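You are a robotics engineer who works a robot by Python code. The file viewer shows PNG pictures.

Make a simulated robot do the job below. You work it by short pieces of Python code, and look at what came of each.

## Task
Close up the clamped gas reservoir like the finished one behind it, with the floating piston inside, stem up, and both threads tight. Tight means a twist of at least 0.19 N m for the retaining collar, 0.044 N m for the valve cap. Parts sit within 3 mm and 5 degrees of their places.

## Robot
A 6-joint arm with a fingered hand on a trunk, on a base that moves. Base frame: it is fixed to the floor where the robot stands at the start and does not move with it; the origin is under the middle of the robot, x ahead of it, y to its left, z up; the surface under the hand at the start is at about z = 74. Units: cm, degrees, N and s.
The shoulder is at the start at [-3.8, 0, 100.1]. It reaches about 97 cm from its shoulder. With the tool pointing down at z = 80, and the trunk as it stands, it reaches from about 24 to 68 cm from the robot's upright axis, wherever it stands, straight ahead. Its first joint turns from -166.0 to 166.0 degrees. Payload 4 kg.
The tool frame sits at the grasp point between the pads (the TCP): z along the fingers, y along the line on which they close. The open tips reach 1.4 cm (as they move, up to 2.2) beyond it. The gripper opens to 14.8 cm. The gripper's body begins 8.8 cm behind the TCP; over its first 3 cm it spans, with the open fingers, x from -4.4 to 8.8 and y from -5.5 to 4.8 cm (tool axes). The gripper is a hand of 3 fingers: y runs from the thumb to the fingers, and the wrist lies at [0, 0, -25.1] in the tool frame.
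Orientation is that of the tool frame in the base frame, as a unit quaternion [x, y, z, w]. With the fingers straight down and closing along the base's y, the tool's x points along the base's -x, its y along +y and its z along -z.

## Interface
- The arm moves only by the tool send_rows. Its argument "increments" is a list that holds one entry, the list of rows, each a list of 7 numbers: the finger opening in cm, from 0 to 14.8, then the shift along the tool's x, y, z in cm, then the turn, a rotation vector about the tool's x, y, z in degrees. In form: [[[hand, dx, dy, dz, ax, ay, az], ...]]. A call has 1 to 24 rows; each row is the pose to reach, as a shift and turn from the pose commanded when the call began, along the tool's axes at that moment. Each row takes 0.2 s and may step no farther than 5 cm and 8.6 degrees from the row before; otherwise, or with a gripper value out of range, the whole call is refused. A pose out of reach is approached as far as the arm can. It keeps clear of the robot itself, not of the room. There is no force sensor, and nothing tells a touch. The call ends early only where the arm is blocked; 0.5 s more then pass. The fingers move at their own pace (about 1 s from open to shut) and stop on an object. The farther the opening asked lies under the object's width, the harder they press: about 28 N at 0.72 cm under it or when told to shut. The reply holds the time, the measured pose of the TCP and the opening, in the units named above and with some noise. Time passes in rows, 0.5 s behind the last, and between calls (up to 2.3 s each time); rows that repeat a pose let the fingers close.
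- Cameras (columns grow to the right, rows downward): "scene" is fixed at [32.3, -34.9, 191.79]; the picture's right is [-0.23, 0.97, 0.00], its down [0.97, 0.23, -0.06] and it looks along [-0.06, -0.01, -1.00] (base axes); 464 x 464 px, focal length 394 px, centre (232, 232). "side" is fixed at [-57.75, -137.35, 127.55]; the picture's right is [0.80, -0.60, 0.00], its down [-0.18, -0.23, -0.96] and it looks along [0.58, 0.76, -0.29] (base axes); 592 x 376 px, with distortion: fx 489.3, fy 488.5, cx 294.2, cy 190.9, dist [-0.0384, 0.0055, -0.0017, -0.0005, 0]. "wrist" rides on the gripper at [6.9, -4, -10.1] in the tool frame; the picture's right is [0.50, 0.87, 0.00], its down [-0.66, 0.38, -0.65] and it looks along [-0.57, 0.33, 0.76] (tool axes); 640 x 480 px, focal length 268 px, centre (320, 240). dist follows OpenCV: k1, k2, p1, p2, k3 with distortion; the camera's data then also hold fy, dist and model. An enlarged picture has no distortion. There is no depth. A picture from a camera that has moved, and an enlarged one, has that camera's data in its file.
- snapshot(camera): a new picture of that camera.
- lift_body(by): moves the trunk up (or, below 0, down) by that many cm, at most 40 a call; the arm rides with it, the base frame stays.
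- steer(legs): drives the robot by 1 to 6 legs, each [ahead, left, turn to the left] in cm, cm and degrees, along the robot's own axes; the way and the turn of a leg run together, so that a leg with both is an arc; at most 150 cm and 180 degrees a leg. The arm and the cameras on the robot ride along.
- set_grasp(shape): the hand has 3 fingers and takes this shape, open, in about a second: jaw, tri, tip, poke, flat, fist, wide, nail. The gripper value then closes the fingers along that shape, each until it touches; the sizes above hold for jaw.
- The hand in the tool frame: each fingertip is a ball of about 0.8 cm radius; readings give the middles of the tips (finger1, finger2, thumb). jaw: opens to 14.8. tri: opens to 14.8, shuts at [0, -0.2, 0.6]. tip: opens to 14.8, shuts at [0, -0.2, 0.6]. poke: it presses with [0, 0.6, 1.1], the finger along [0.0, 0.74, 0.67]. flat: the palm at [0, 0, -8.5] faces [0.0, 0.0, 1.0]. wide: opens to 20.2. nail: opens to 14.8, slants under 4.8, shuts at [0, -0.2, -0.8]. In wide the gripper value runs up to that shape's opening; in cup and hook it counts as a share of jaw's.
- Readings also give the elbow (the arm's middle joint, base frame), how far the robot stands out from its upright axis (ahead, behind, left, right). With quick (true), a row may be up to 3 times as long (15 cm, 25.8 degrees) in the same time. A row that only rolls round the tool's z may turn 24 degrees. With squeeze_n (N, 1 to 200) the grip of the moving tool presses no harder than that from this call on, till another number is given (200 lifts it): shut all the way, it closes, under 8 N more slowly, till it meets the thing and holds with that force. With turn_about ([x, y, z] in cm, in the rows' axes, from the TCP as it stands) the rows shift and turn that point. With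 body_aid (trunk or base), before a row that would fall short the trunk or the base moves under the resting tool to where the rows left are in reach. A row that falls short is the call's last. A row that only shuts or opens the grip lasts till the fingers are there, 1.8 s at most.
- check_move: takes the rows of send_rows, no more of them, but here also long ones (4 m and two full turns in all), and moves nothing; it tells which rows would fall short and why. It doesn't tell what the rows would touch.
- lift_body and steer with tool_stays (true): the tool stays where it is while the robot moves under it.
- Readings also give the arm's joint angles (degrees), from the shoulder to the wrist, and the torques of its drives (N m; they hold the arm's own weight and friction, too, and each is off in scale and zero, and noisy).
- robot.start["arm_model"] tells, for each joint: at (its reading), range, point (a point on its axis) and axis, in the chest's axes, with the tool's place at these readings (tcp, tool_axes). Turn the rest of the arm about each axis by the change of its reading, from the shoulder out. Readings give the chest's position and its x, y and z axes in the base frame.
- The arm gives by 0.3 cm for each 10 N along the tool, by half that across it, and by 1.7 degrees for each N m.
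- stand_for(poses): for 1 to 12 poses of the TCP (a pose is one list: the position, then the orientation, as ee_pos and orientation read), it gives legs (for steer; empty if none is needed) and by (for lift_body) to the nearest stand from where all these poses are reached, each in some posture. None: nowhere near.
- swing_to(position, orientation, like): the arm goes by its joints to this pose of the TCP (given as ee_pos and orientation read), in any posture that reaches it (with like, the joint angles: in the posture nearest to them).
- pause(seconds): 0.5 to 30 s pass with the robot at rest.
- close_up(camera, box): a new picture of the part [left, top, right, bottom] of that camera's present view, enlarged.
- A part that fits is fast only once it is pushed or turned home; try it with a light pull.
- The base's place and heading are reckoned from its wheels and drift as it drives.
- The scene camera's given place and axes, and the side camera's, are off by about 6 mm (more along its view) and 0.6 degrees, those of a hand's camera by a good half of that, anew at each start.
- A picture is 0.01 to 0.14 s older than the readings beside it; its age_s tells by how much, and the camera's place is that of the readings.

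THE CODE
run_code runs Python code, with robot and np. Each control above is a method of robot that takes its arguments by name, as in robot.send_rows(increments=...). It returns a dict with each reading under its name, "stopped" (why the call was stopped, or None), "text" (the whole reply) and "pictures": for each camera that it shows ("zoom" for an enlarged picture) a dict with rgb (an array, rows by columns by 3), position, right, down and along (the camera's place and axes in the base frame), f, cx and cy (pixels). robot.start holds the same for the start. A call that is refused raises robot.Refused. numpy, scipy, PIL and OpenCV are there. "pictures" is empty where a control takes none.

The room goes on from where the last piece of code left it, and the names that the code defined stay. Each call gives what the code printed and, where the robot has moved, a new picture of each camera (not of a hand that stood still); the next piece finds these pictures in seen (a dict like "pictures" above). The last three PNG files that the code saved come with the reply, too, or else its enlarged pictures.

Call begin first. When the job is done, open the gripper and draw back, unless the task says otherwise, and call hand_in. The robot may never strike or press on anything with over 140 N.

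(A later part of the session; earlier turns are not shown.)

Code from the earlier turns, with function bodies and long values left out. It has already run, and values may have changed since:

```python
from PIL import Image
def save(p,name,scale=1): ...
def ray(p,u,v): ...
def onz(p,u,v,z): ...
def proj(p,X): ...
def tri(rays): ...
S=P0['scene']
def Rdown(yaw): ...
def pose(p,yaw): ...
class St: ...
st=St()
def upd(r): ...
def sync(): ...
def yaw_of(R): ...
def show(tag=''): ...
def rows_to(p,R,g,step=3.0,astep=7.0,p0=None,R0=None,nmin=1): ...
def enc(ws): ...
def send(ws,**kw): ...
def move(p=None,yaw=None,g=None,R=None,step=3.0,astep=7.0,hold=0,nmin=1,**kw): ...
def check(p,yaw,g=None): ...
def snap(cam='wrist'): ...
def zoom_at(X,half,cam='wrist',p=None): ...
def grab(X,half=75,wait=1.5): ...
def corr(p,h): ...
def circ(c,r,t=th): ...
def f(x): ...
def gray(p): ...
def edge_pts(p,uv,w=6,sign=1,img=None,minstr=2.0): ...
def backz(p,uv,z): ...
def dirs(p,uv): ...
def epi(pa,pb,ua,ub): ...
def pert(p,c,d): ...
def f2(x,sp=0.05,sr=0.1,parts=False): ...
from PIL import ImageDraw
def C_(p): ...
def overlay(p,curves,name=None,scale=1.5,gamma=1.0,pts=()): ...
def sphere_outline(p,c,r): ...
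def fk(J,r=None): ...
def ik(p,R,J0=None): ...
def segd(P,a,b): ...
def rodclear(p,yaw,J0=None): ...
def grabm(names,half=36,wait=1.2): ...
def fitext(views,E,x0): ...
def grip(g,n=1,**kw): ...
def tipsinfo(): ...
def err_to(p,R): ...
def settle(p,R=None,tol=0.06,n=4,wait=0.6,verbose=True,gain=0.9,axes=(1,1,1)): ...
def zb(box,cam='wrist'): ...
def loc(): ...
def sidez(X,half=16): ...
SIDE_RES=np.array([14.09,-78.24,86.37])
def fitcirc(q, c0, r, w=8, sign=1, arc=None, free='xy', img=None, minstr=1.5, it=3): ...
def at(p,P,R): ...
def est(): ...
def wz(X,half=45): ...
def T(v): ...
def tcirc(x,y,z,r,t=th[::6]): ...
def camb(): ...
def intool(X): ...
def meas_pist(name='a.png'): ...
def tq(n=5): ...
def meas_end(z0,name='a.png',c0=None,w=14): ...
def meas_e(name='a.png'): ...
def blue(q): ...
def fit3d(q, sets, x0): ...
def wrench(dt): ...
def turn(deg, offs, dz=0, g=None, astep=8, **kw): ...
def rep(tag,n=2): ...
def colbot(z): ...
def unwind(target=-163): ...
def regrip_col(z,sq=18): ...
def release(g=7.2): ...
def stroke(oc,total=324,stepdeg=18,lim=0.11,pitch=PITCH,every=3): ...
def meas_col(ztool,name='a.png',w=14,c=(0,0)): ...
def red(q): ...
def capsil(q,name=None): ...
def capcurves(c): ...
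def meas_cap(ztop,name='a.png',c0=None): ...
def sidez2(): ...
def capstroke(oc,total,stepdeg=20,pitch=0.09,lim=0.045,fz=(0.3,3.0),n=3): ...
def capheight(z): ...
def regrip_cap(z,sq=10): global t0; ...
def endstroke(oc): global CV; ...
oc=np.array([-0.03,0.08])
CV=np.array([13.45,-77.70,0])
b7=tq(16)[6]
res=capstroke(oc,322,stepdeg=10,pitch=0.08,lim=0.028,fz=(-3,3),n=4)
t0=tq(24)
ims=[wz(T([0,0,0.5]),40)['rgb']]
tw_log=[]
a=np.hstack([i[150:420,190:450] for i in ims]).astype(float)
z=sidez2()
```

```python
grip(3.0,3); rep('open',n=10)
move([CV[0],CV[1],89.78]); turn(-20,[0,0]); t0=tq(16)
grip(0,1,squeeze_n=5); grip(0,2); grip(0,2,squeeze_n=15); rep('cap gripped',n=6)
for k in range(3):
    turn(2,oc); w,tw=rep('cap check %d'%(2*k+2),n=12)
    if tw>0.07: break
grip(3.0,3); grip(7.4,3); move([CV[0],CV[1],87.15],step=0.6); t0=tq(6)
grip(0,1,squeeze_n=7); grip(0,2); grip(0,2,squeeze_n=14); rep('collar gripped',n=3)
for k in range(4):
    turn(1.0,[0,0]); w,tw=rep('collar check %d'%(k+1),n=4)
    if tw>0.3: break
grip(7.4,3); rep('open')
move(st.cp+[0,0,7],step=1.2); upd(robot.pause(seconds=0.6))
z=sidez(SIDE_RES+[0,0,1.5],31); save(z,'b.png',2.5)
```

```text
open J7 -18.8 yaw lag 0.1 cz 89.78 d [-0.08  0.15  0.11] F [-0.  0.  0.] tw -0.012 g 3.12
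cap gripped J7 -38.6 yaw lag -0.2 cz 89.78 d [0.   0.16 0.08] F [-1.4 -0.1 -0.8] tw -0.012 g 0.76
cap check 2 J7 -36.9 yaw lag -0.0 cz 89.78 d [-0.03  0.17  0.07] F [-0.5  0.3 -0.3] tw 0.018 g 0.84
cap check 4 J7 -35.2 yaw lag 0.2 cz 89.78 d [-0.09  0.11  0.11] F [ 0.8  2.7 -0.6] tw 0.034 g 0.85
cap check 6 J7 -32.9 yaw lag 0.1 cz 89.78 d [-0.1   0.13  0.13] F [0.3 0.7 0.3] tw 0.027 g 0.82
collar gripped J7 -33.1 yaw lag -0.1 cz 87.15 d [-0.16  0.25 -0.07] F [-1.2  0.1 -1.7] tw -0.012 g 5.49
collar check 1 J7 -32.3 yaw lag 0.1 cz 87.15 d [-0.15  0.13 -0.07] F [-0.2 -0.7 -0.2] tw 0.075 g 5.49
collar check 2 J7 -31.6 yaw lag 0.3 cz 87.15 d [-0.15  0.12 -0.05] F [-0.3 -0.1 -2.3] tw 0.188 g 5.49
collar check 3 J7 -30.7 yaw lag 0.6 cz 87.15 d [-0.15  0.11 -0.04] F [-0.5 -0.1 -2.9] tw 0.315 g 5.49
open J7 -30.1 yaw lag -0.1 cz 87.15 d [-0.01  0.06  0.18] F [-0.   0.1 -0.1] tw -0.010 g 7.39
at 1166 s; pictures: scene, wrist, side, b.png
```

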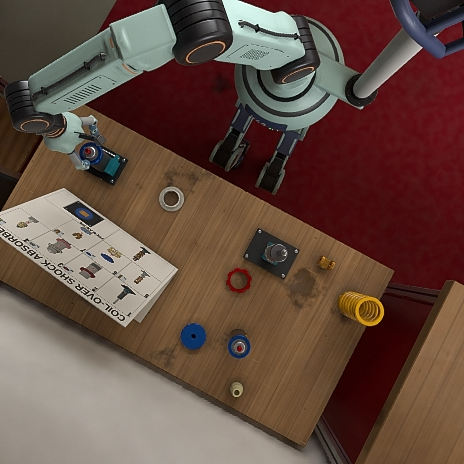

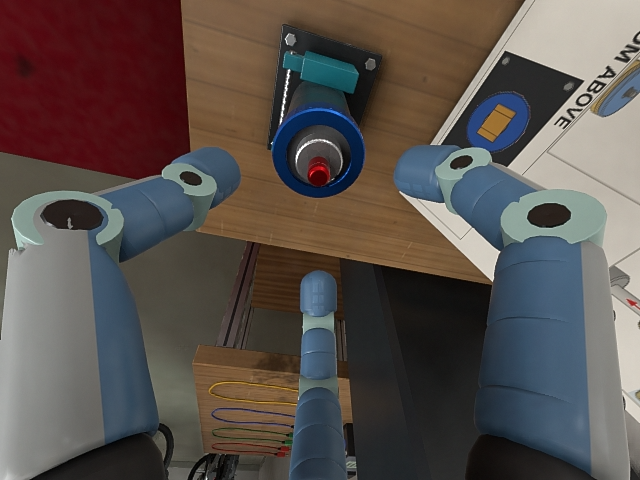

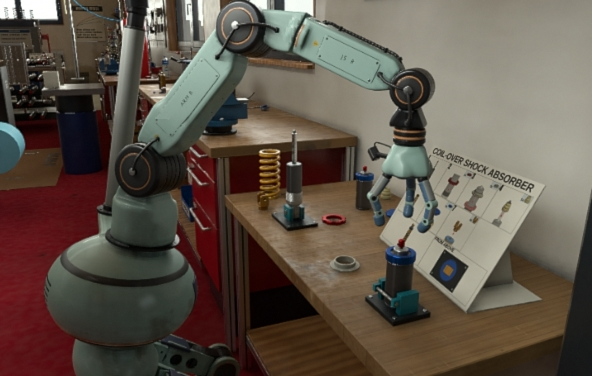

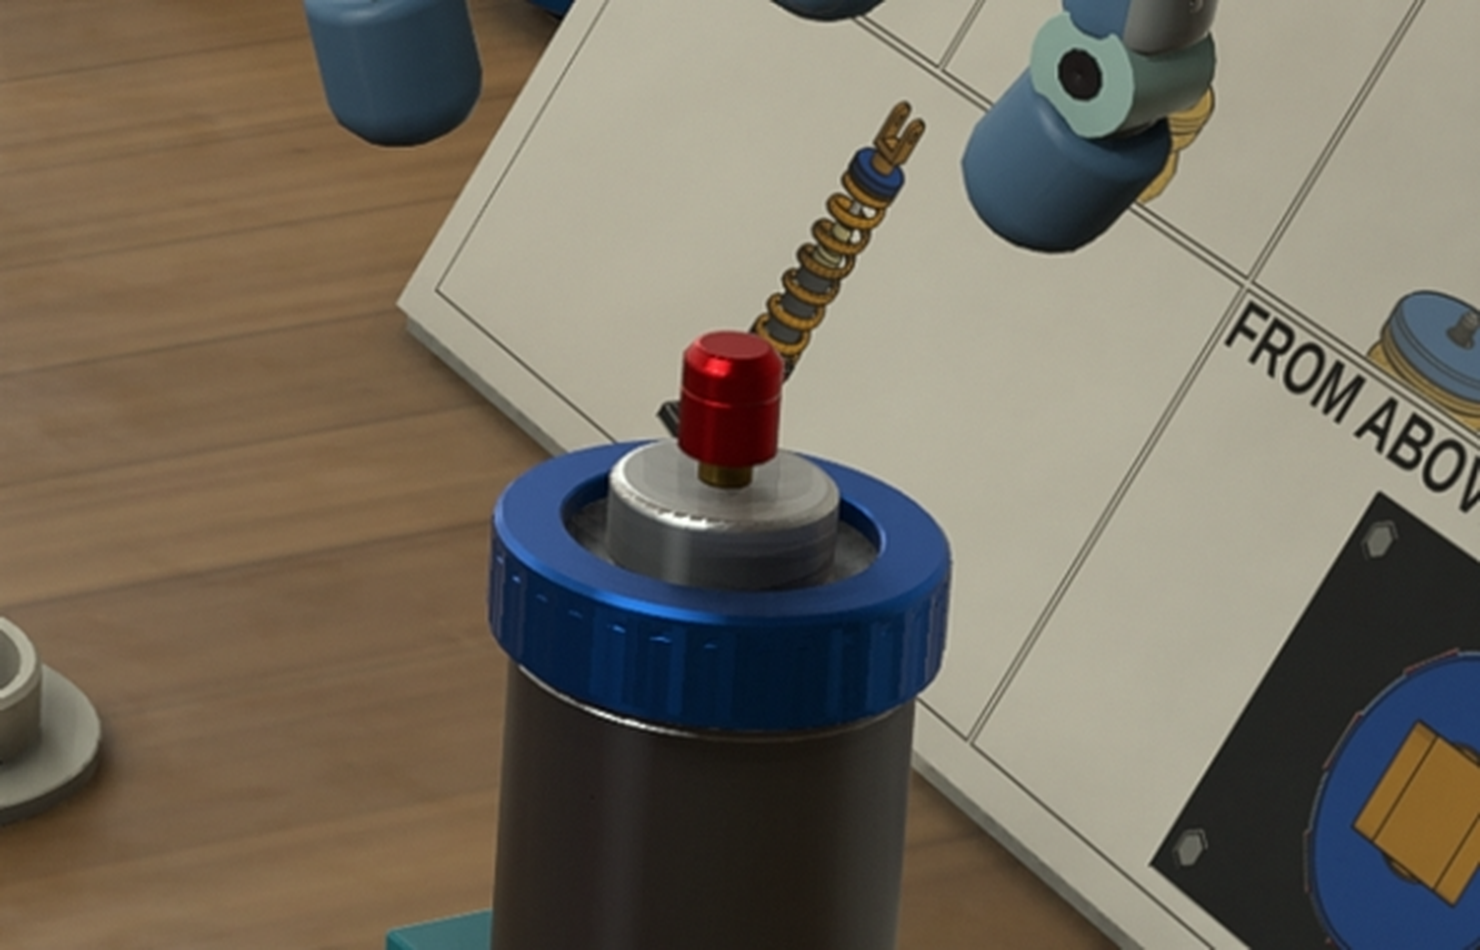

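```python
turn(-25,[0,0]); grip(3.0,3); move([CV[0],CV[1],89.78],step=0.7); t0=tq(24); print(t0)
grip(0,1,squeeze_n=5); grip(0,2); grip(0,2,squeeze_n=15); rep('cap gripped',n=8)
def crop(): 
    a=zb([300,203,340,233])['rgb'].astype(float); return (255*(a/255)**0.6).astype(np.uint8)[60:330,170:470]
ims=[crop()]; labs=['0']
for k in range(11):
    turn(2.5,oc); w,tw=rep('cap check %.1f'%(2.5*k+2.5),n=10); ims.append(crop()); labs.append('%.1f deg %.3f'%(2.5*k+2.5,tw))
    if tw>0.075: break
out=[]
for a,l in zip(ims,labs):
    im=Image.fromarray(a).resize((450,405),Image.LANCZOS); ImageDraw.Draw(im).text((5,5),l,fill='yellow'); out.append(np.array(im))
out+=[out[0]*0]*(-len(out)%4)
Image.fromarray(np.vstack([np.hstack(out[i:i+4]) for i in range(0,len(out),4)])).save('a.png')
```

```text
[  2.78  -20.987  -0.208  -6.136  -0.015   0.04    0.028]
cap gripped J7 -54.7 yaw lag -0.2 cz 89.78 d [0.   0.11 0.01] F [-2.1  0.3 -1.3] tw -0.016 g 0.93
cap check 2.5 J7 -52.4 yaw lag 0.2 cz 89.78 d [0.03 0.12 0.01] F [-3.1 -0.3 -0.6] tw 0.017 g 0.94
cap check 5.0 J7 -50.0 yaw lag 0.3 cz 89.78 d [-0.   0.1  0. ] F [-1.  -0.3 -0.2] tw 0.054 g 0.94
cap check 7.5 J7 -47.7 yaw lag 0.4 cz 89.78 d [0.05 0.24 0.08] F [-0.2 -2.2  0.3] tw 0.057 g 0.92
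cap check 10.0 J7 -44.8 yaw lag -0.0 cz 89.78 d [-0.08  0.17  0.07] F [-1.  -0.6 -0.1] tw 0.055 g 0.9
cap check 12.5 J7 -42.5 yaw lag 0.1 cz 89.78 d [-0.09  0.15  0.08] F [-0.9 -0.4  0.1] tw 0.053 g 0.9
cap check 15.0 J7 -40.0 yaw lag 0.3 cz 89.78 d [-0.06  0.16  0.07] F [-2.4 -0.7 -0.1] tw 0.083 g 0.91
at 1223 s; pictures: scene, wrist, side, a.png
```

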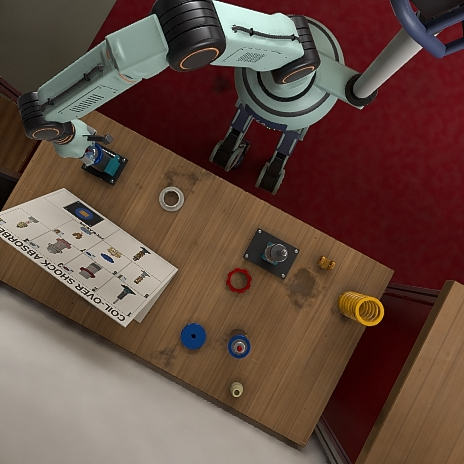

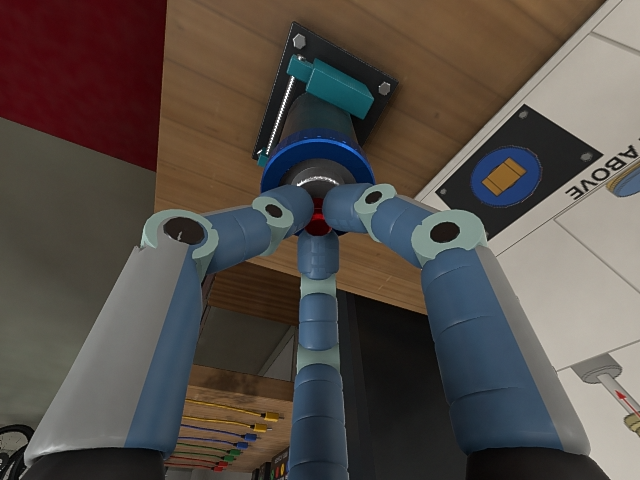

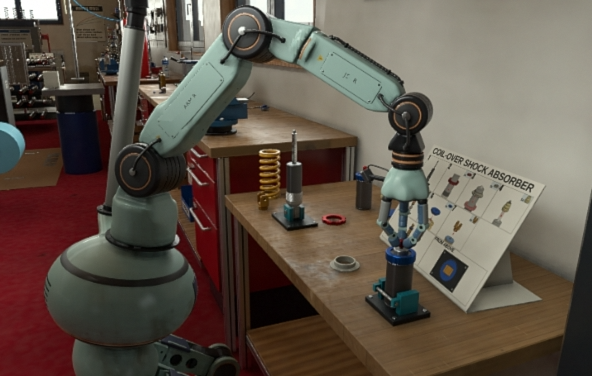

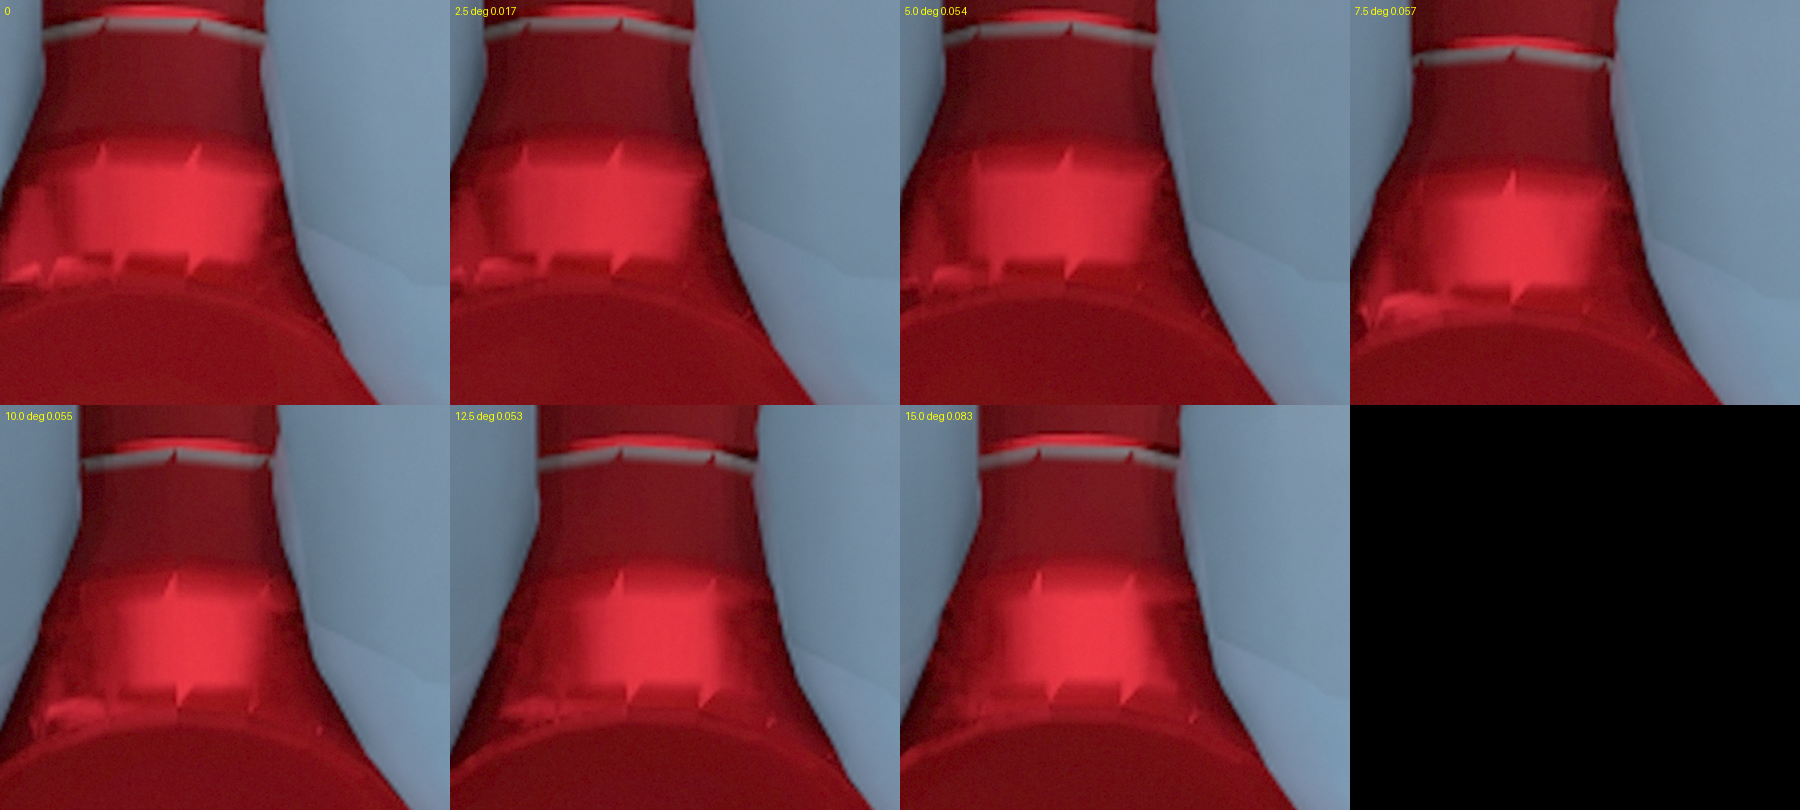

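```python
grip(3.0,3); grip(6,2); move(st.cp+[0,0,8],step=1.5); grip(14.8,3,squeeze_n=200); move([8,-66,108],yaw=-70); move([0,-60,110]); upd(robot.pause(seconds=1.5)); show()
sc=snap('scene'); Image.fromarray(np.hstack([S['rgb'],sc['rgb']])).resize((1856,928),Image.LANCZOS).save('a.png')
z1=robot.close_up(camera='side',box=[372,226,432,276])['pictures']['zoom']; z2=robot.close_up(camera='side',box=[343,160,385,195])['pictures']['zoom']
Image.fromarray(np.hstack([z1['rgb'],z2['rgb']])).resize((1776,570),Image.LANCZOS).save('b.png')
```

```text
p [  0.02 -59.82 110.23] yaw -70.2 tilt [ 0.028 -0.16 ] d [0.02 0.18 0.23] g 14.74 J [49.8, -15.4, 0.0, 107.7, 8.7, 80.4, -85.0] T [1.13, -7.69, -0.22, -6.59, -0.06, 0.04, 0.05] stop None
at 1233 s; pictures: scene, wrist, side, a.png, b.png
```

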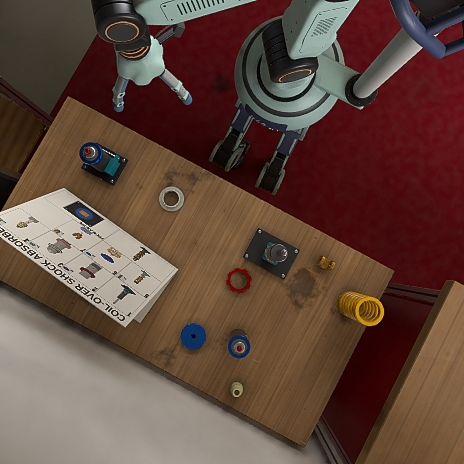

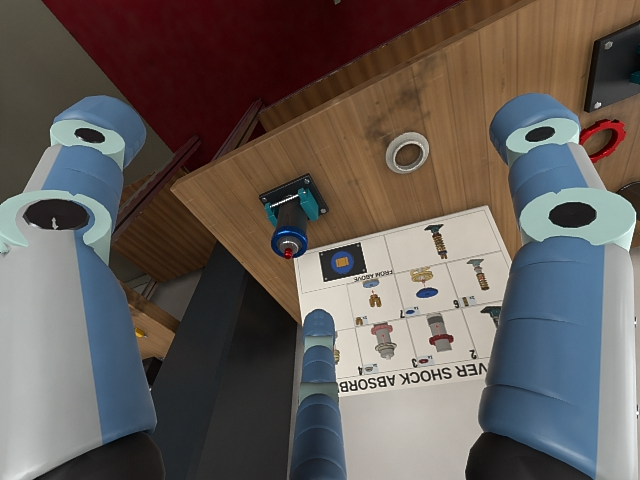

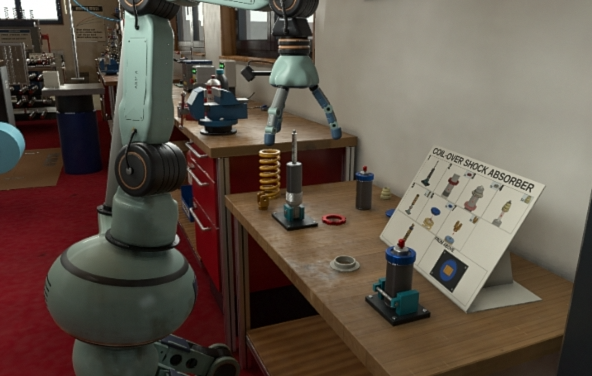

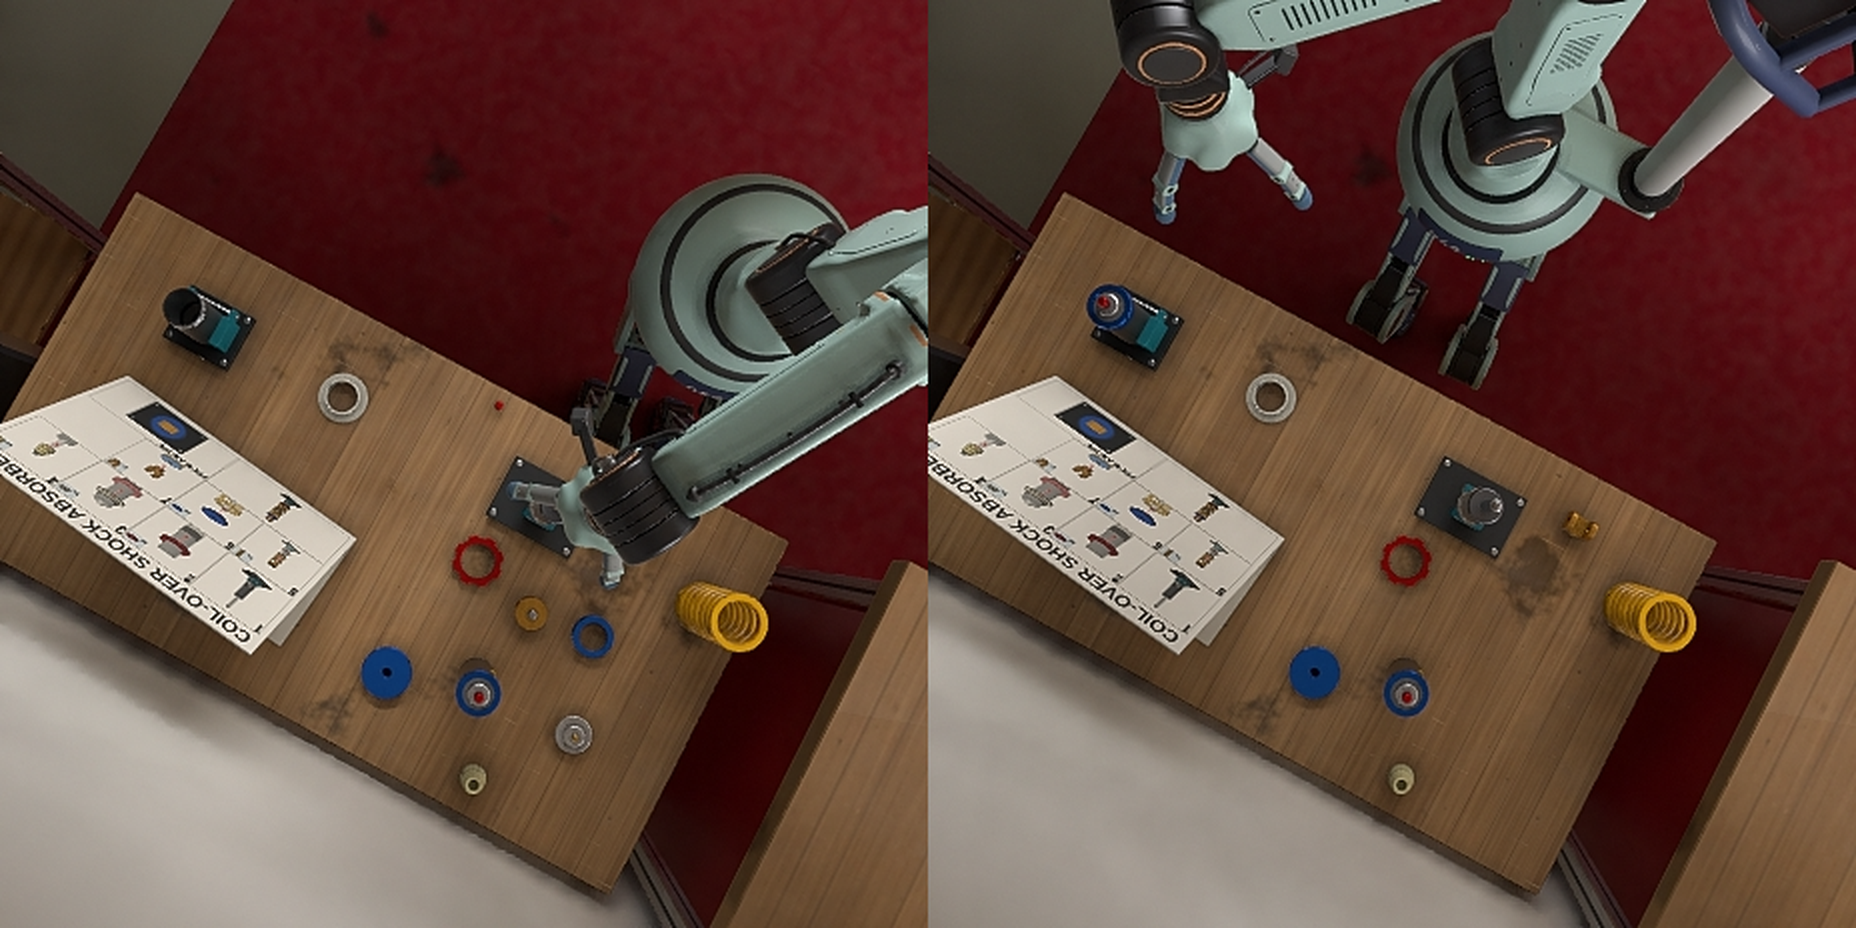

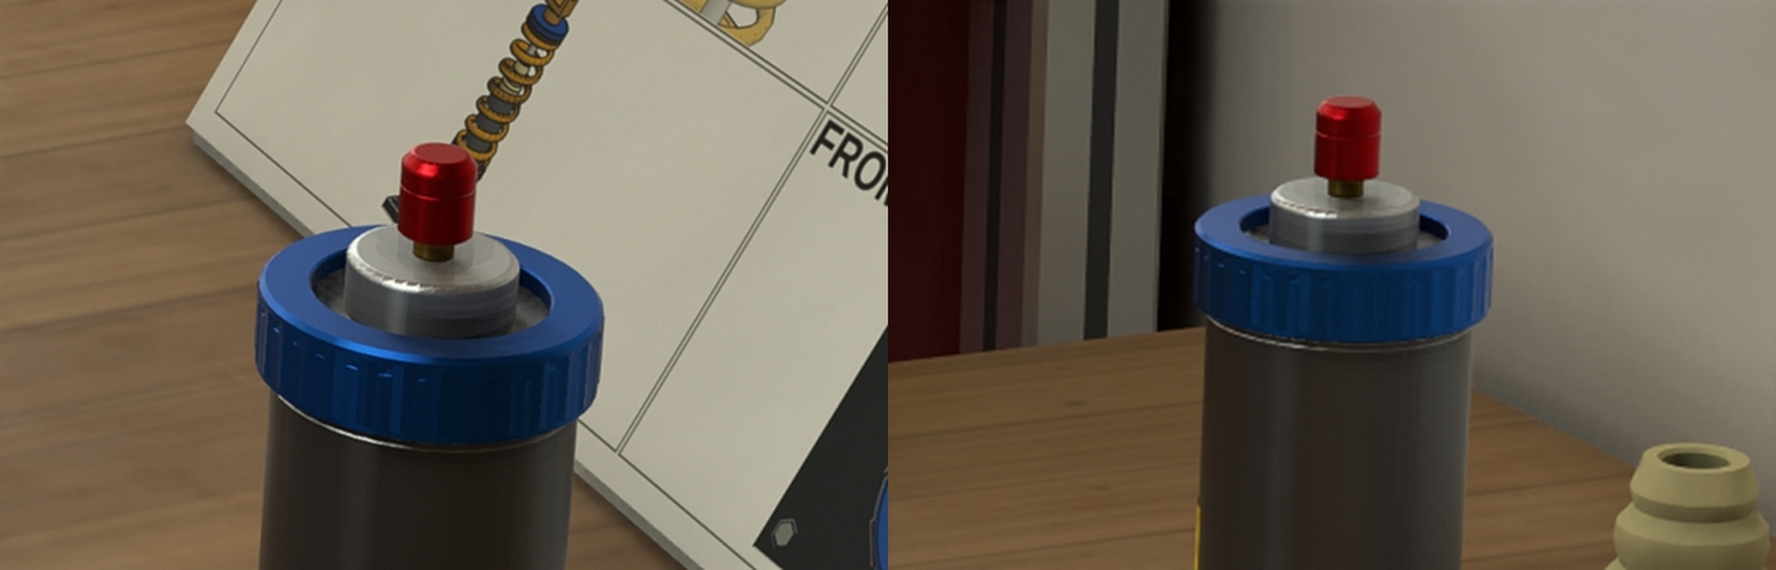

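Request:
hand_in()

```text
Handed in.
```

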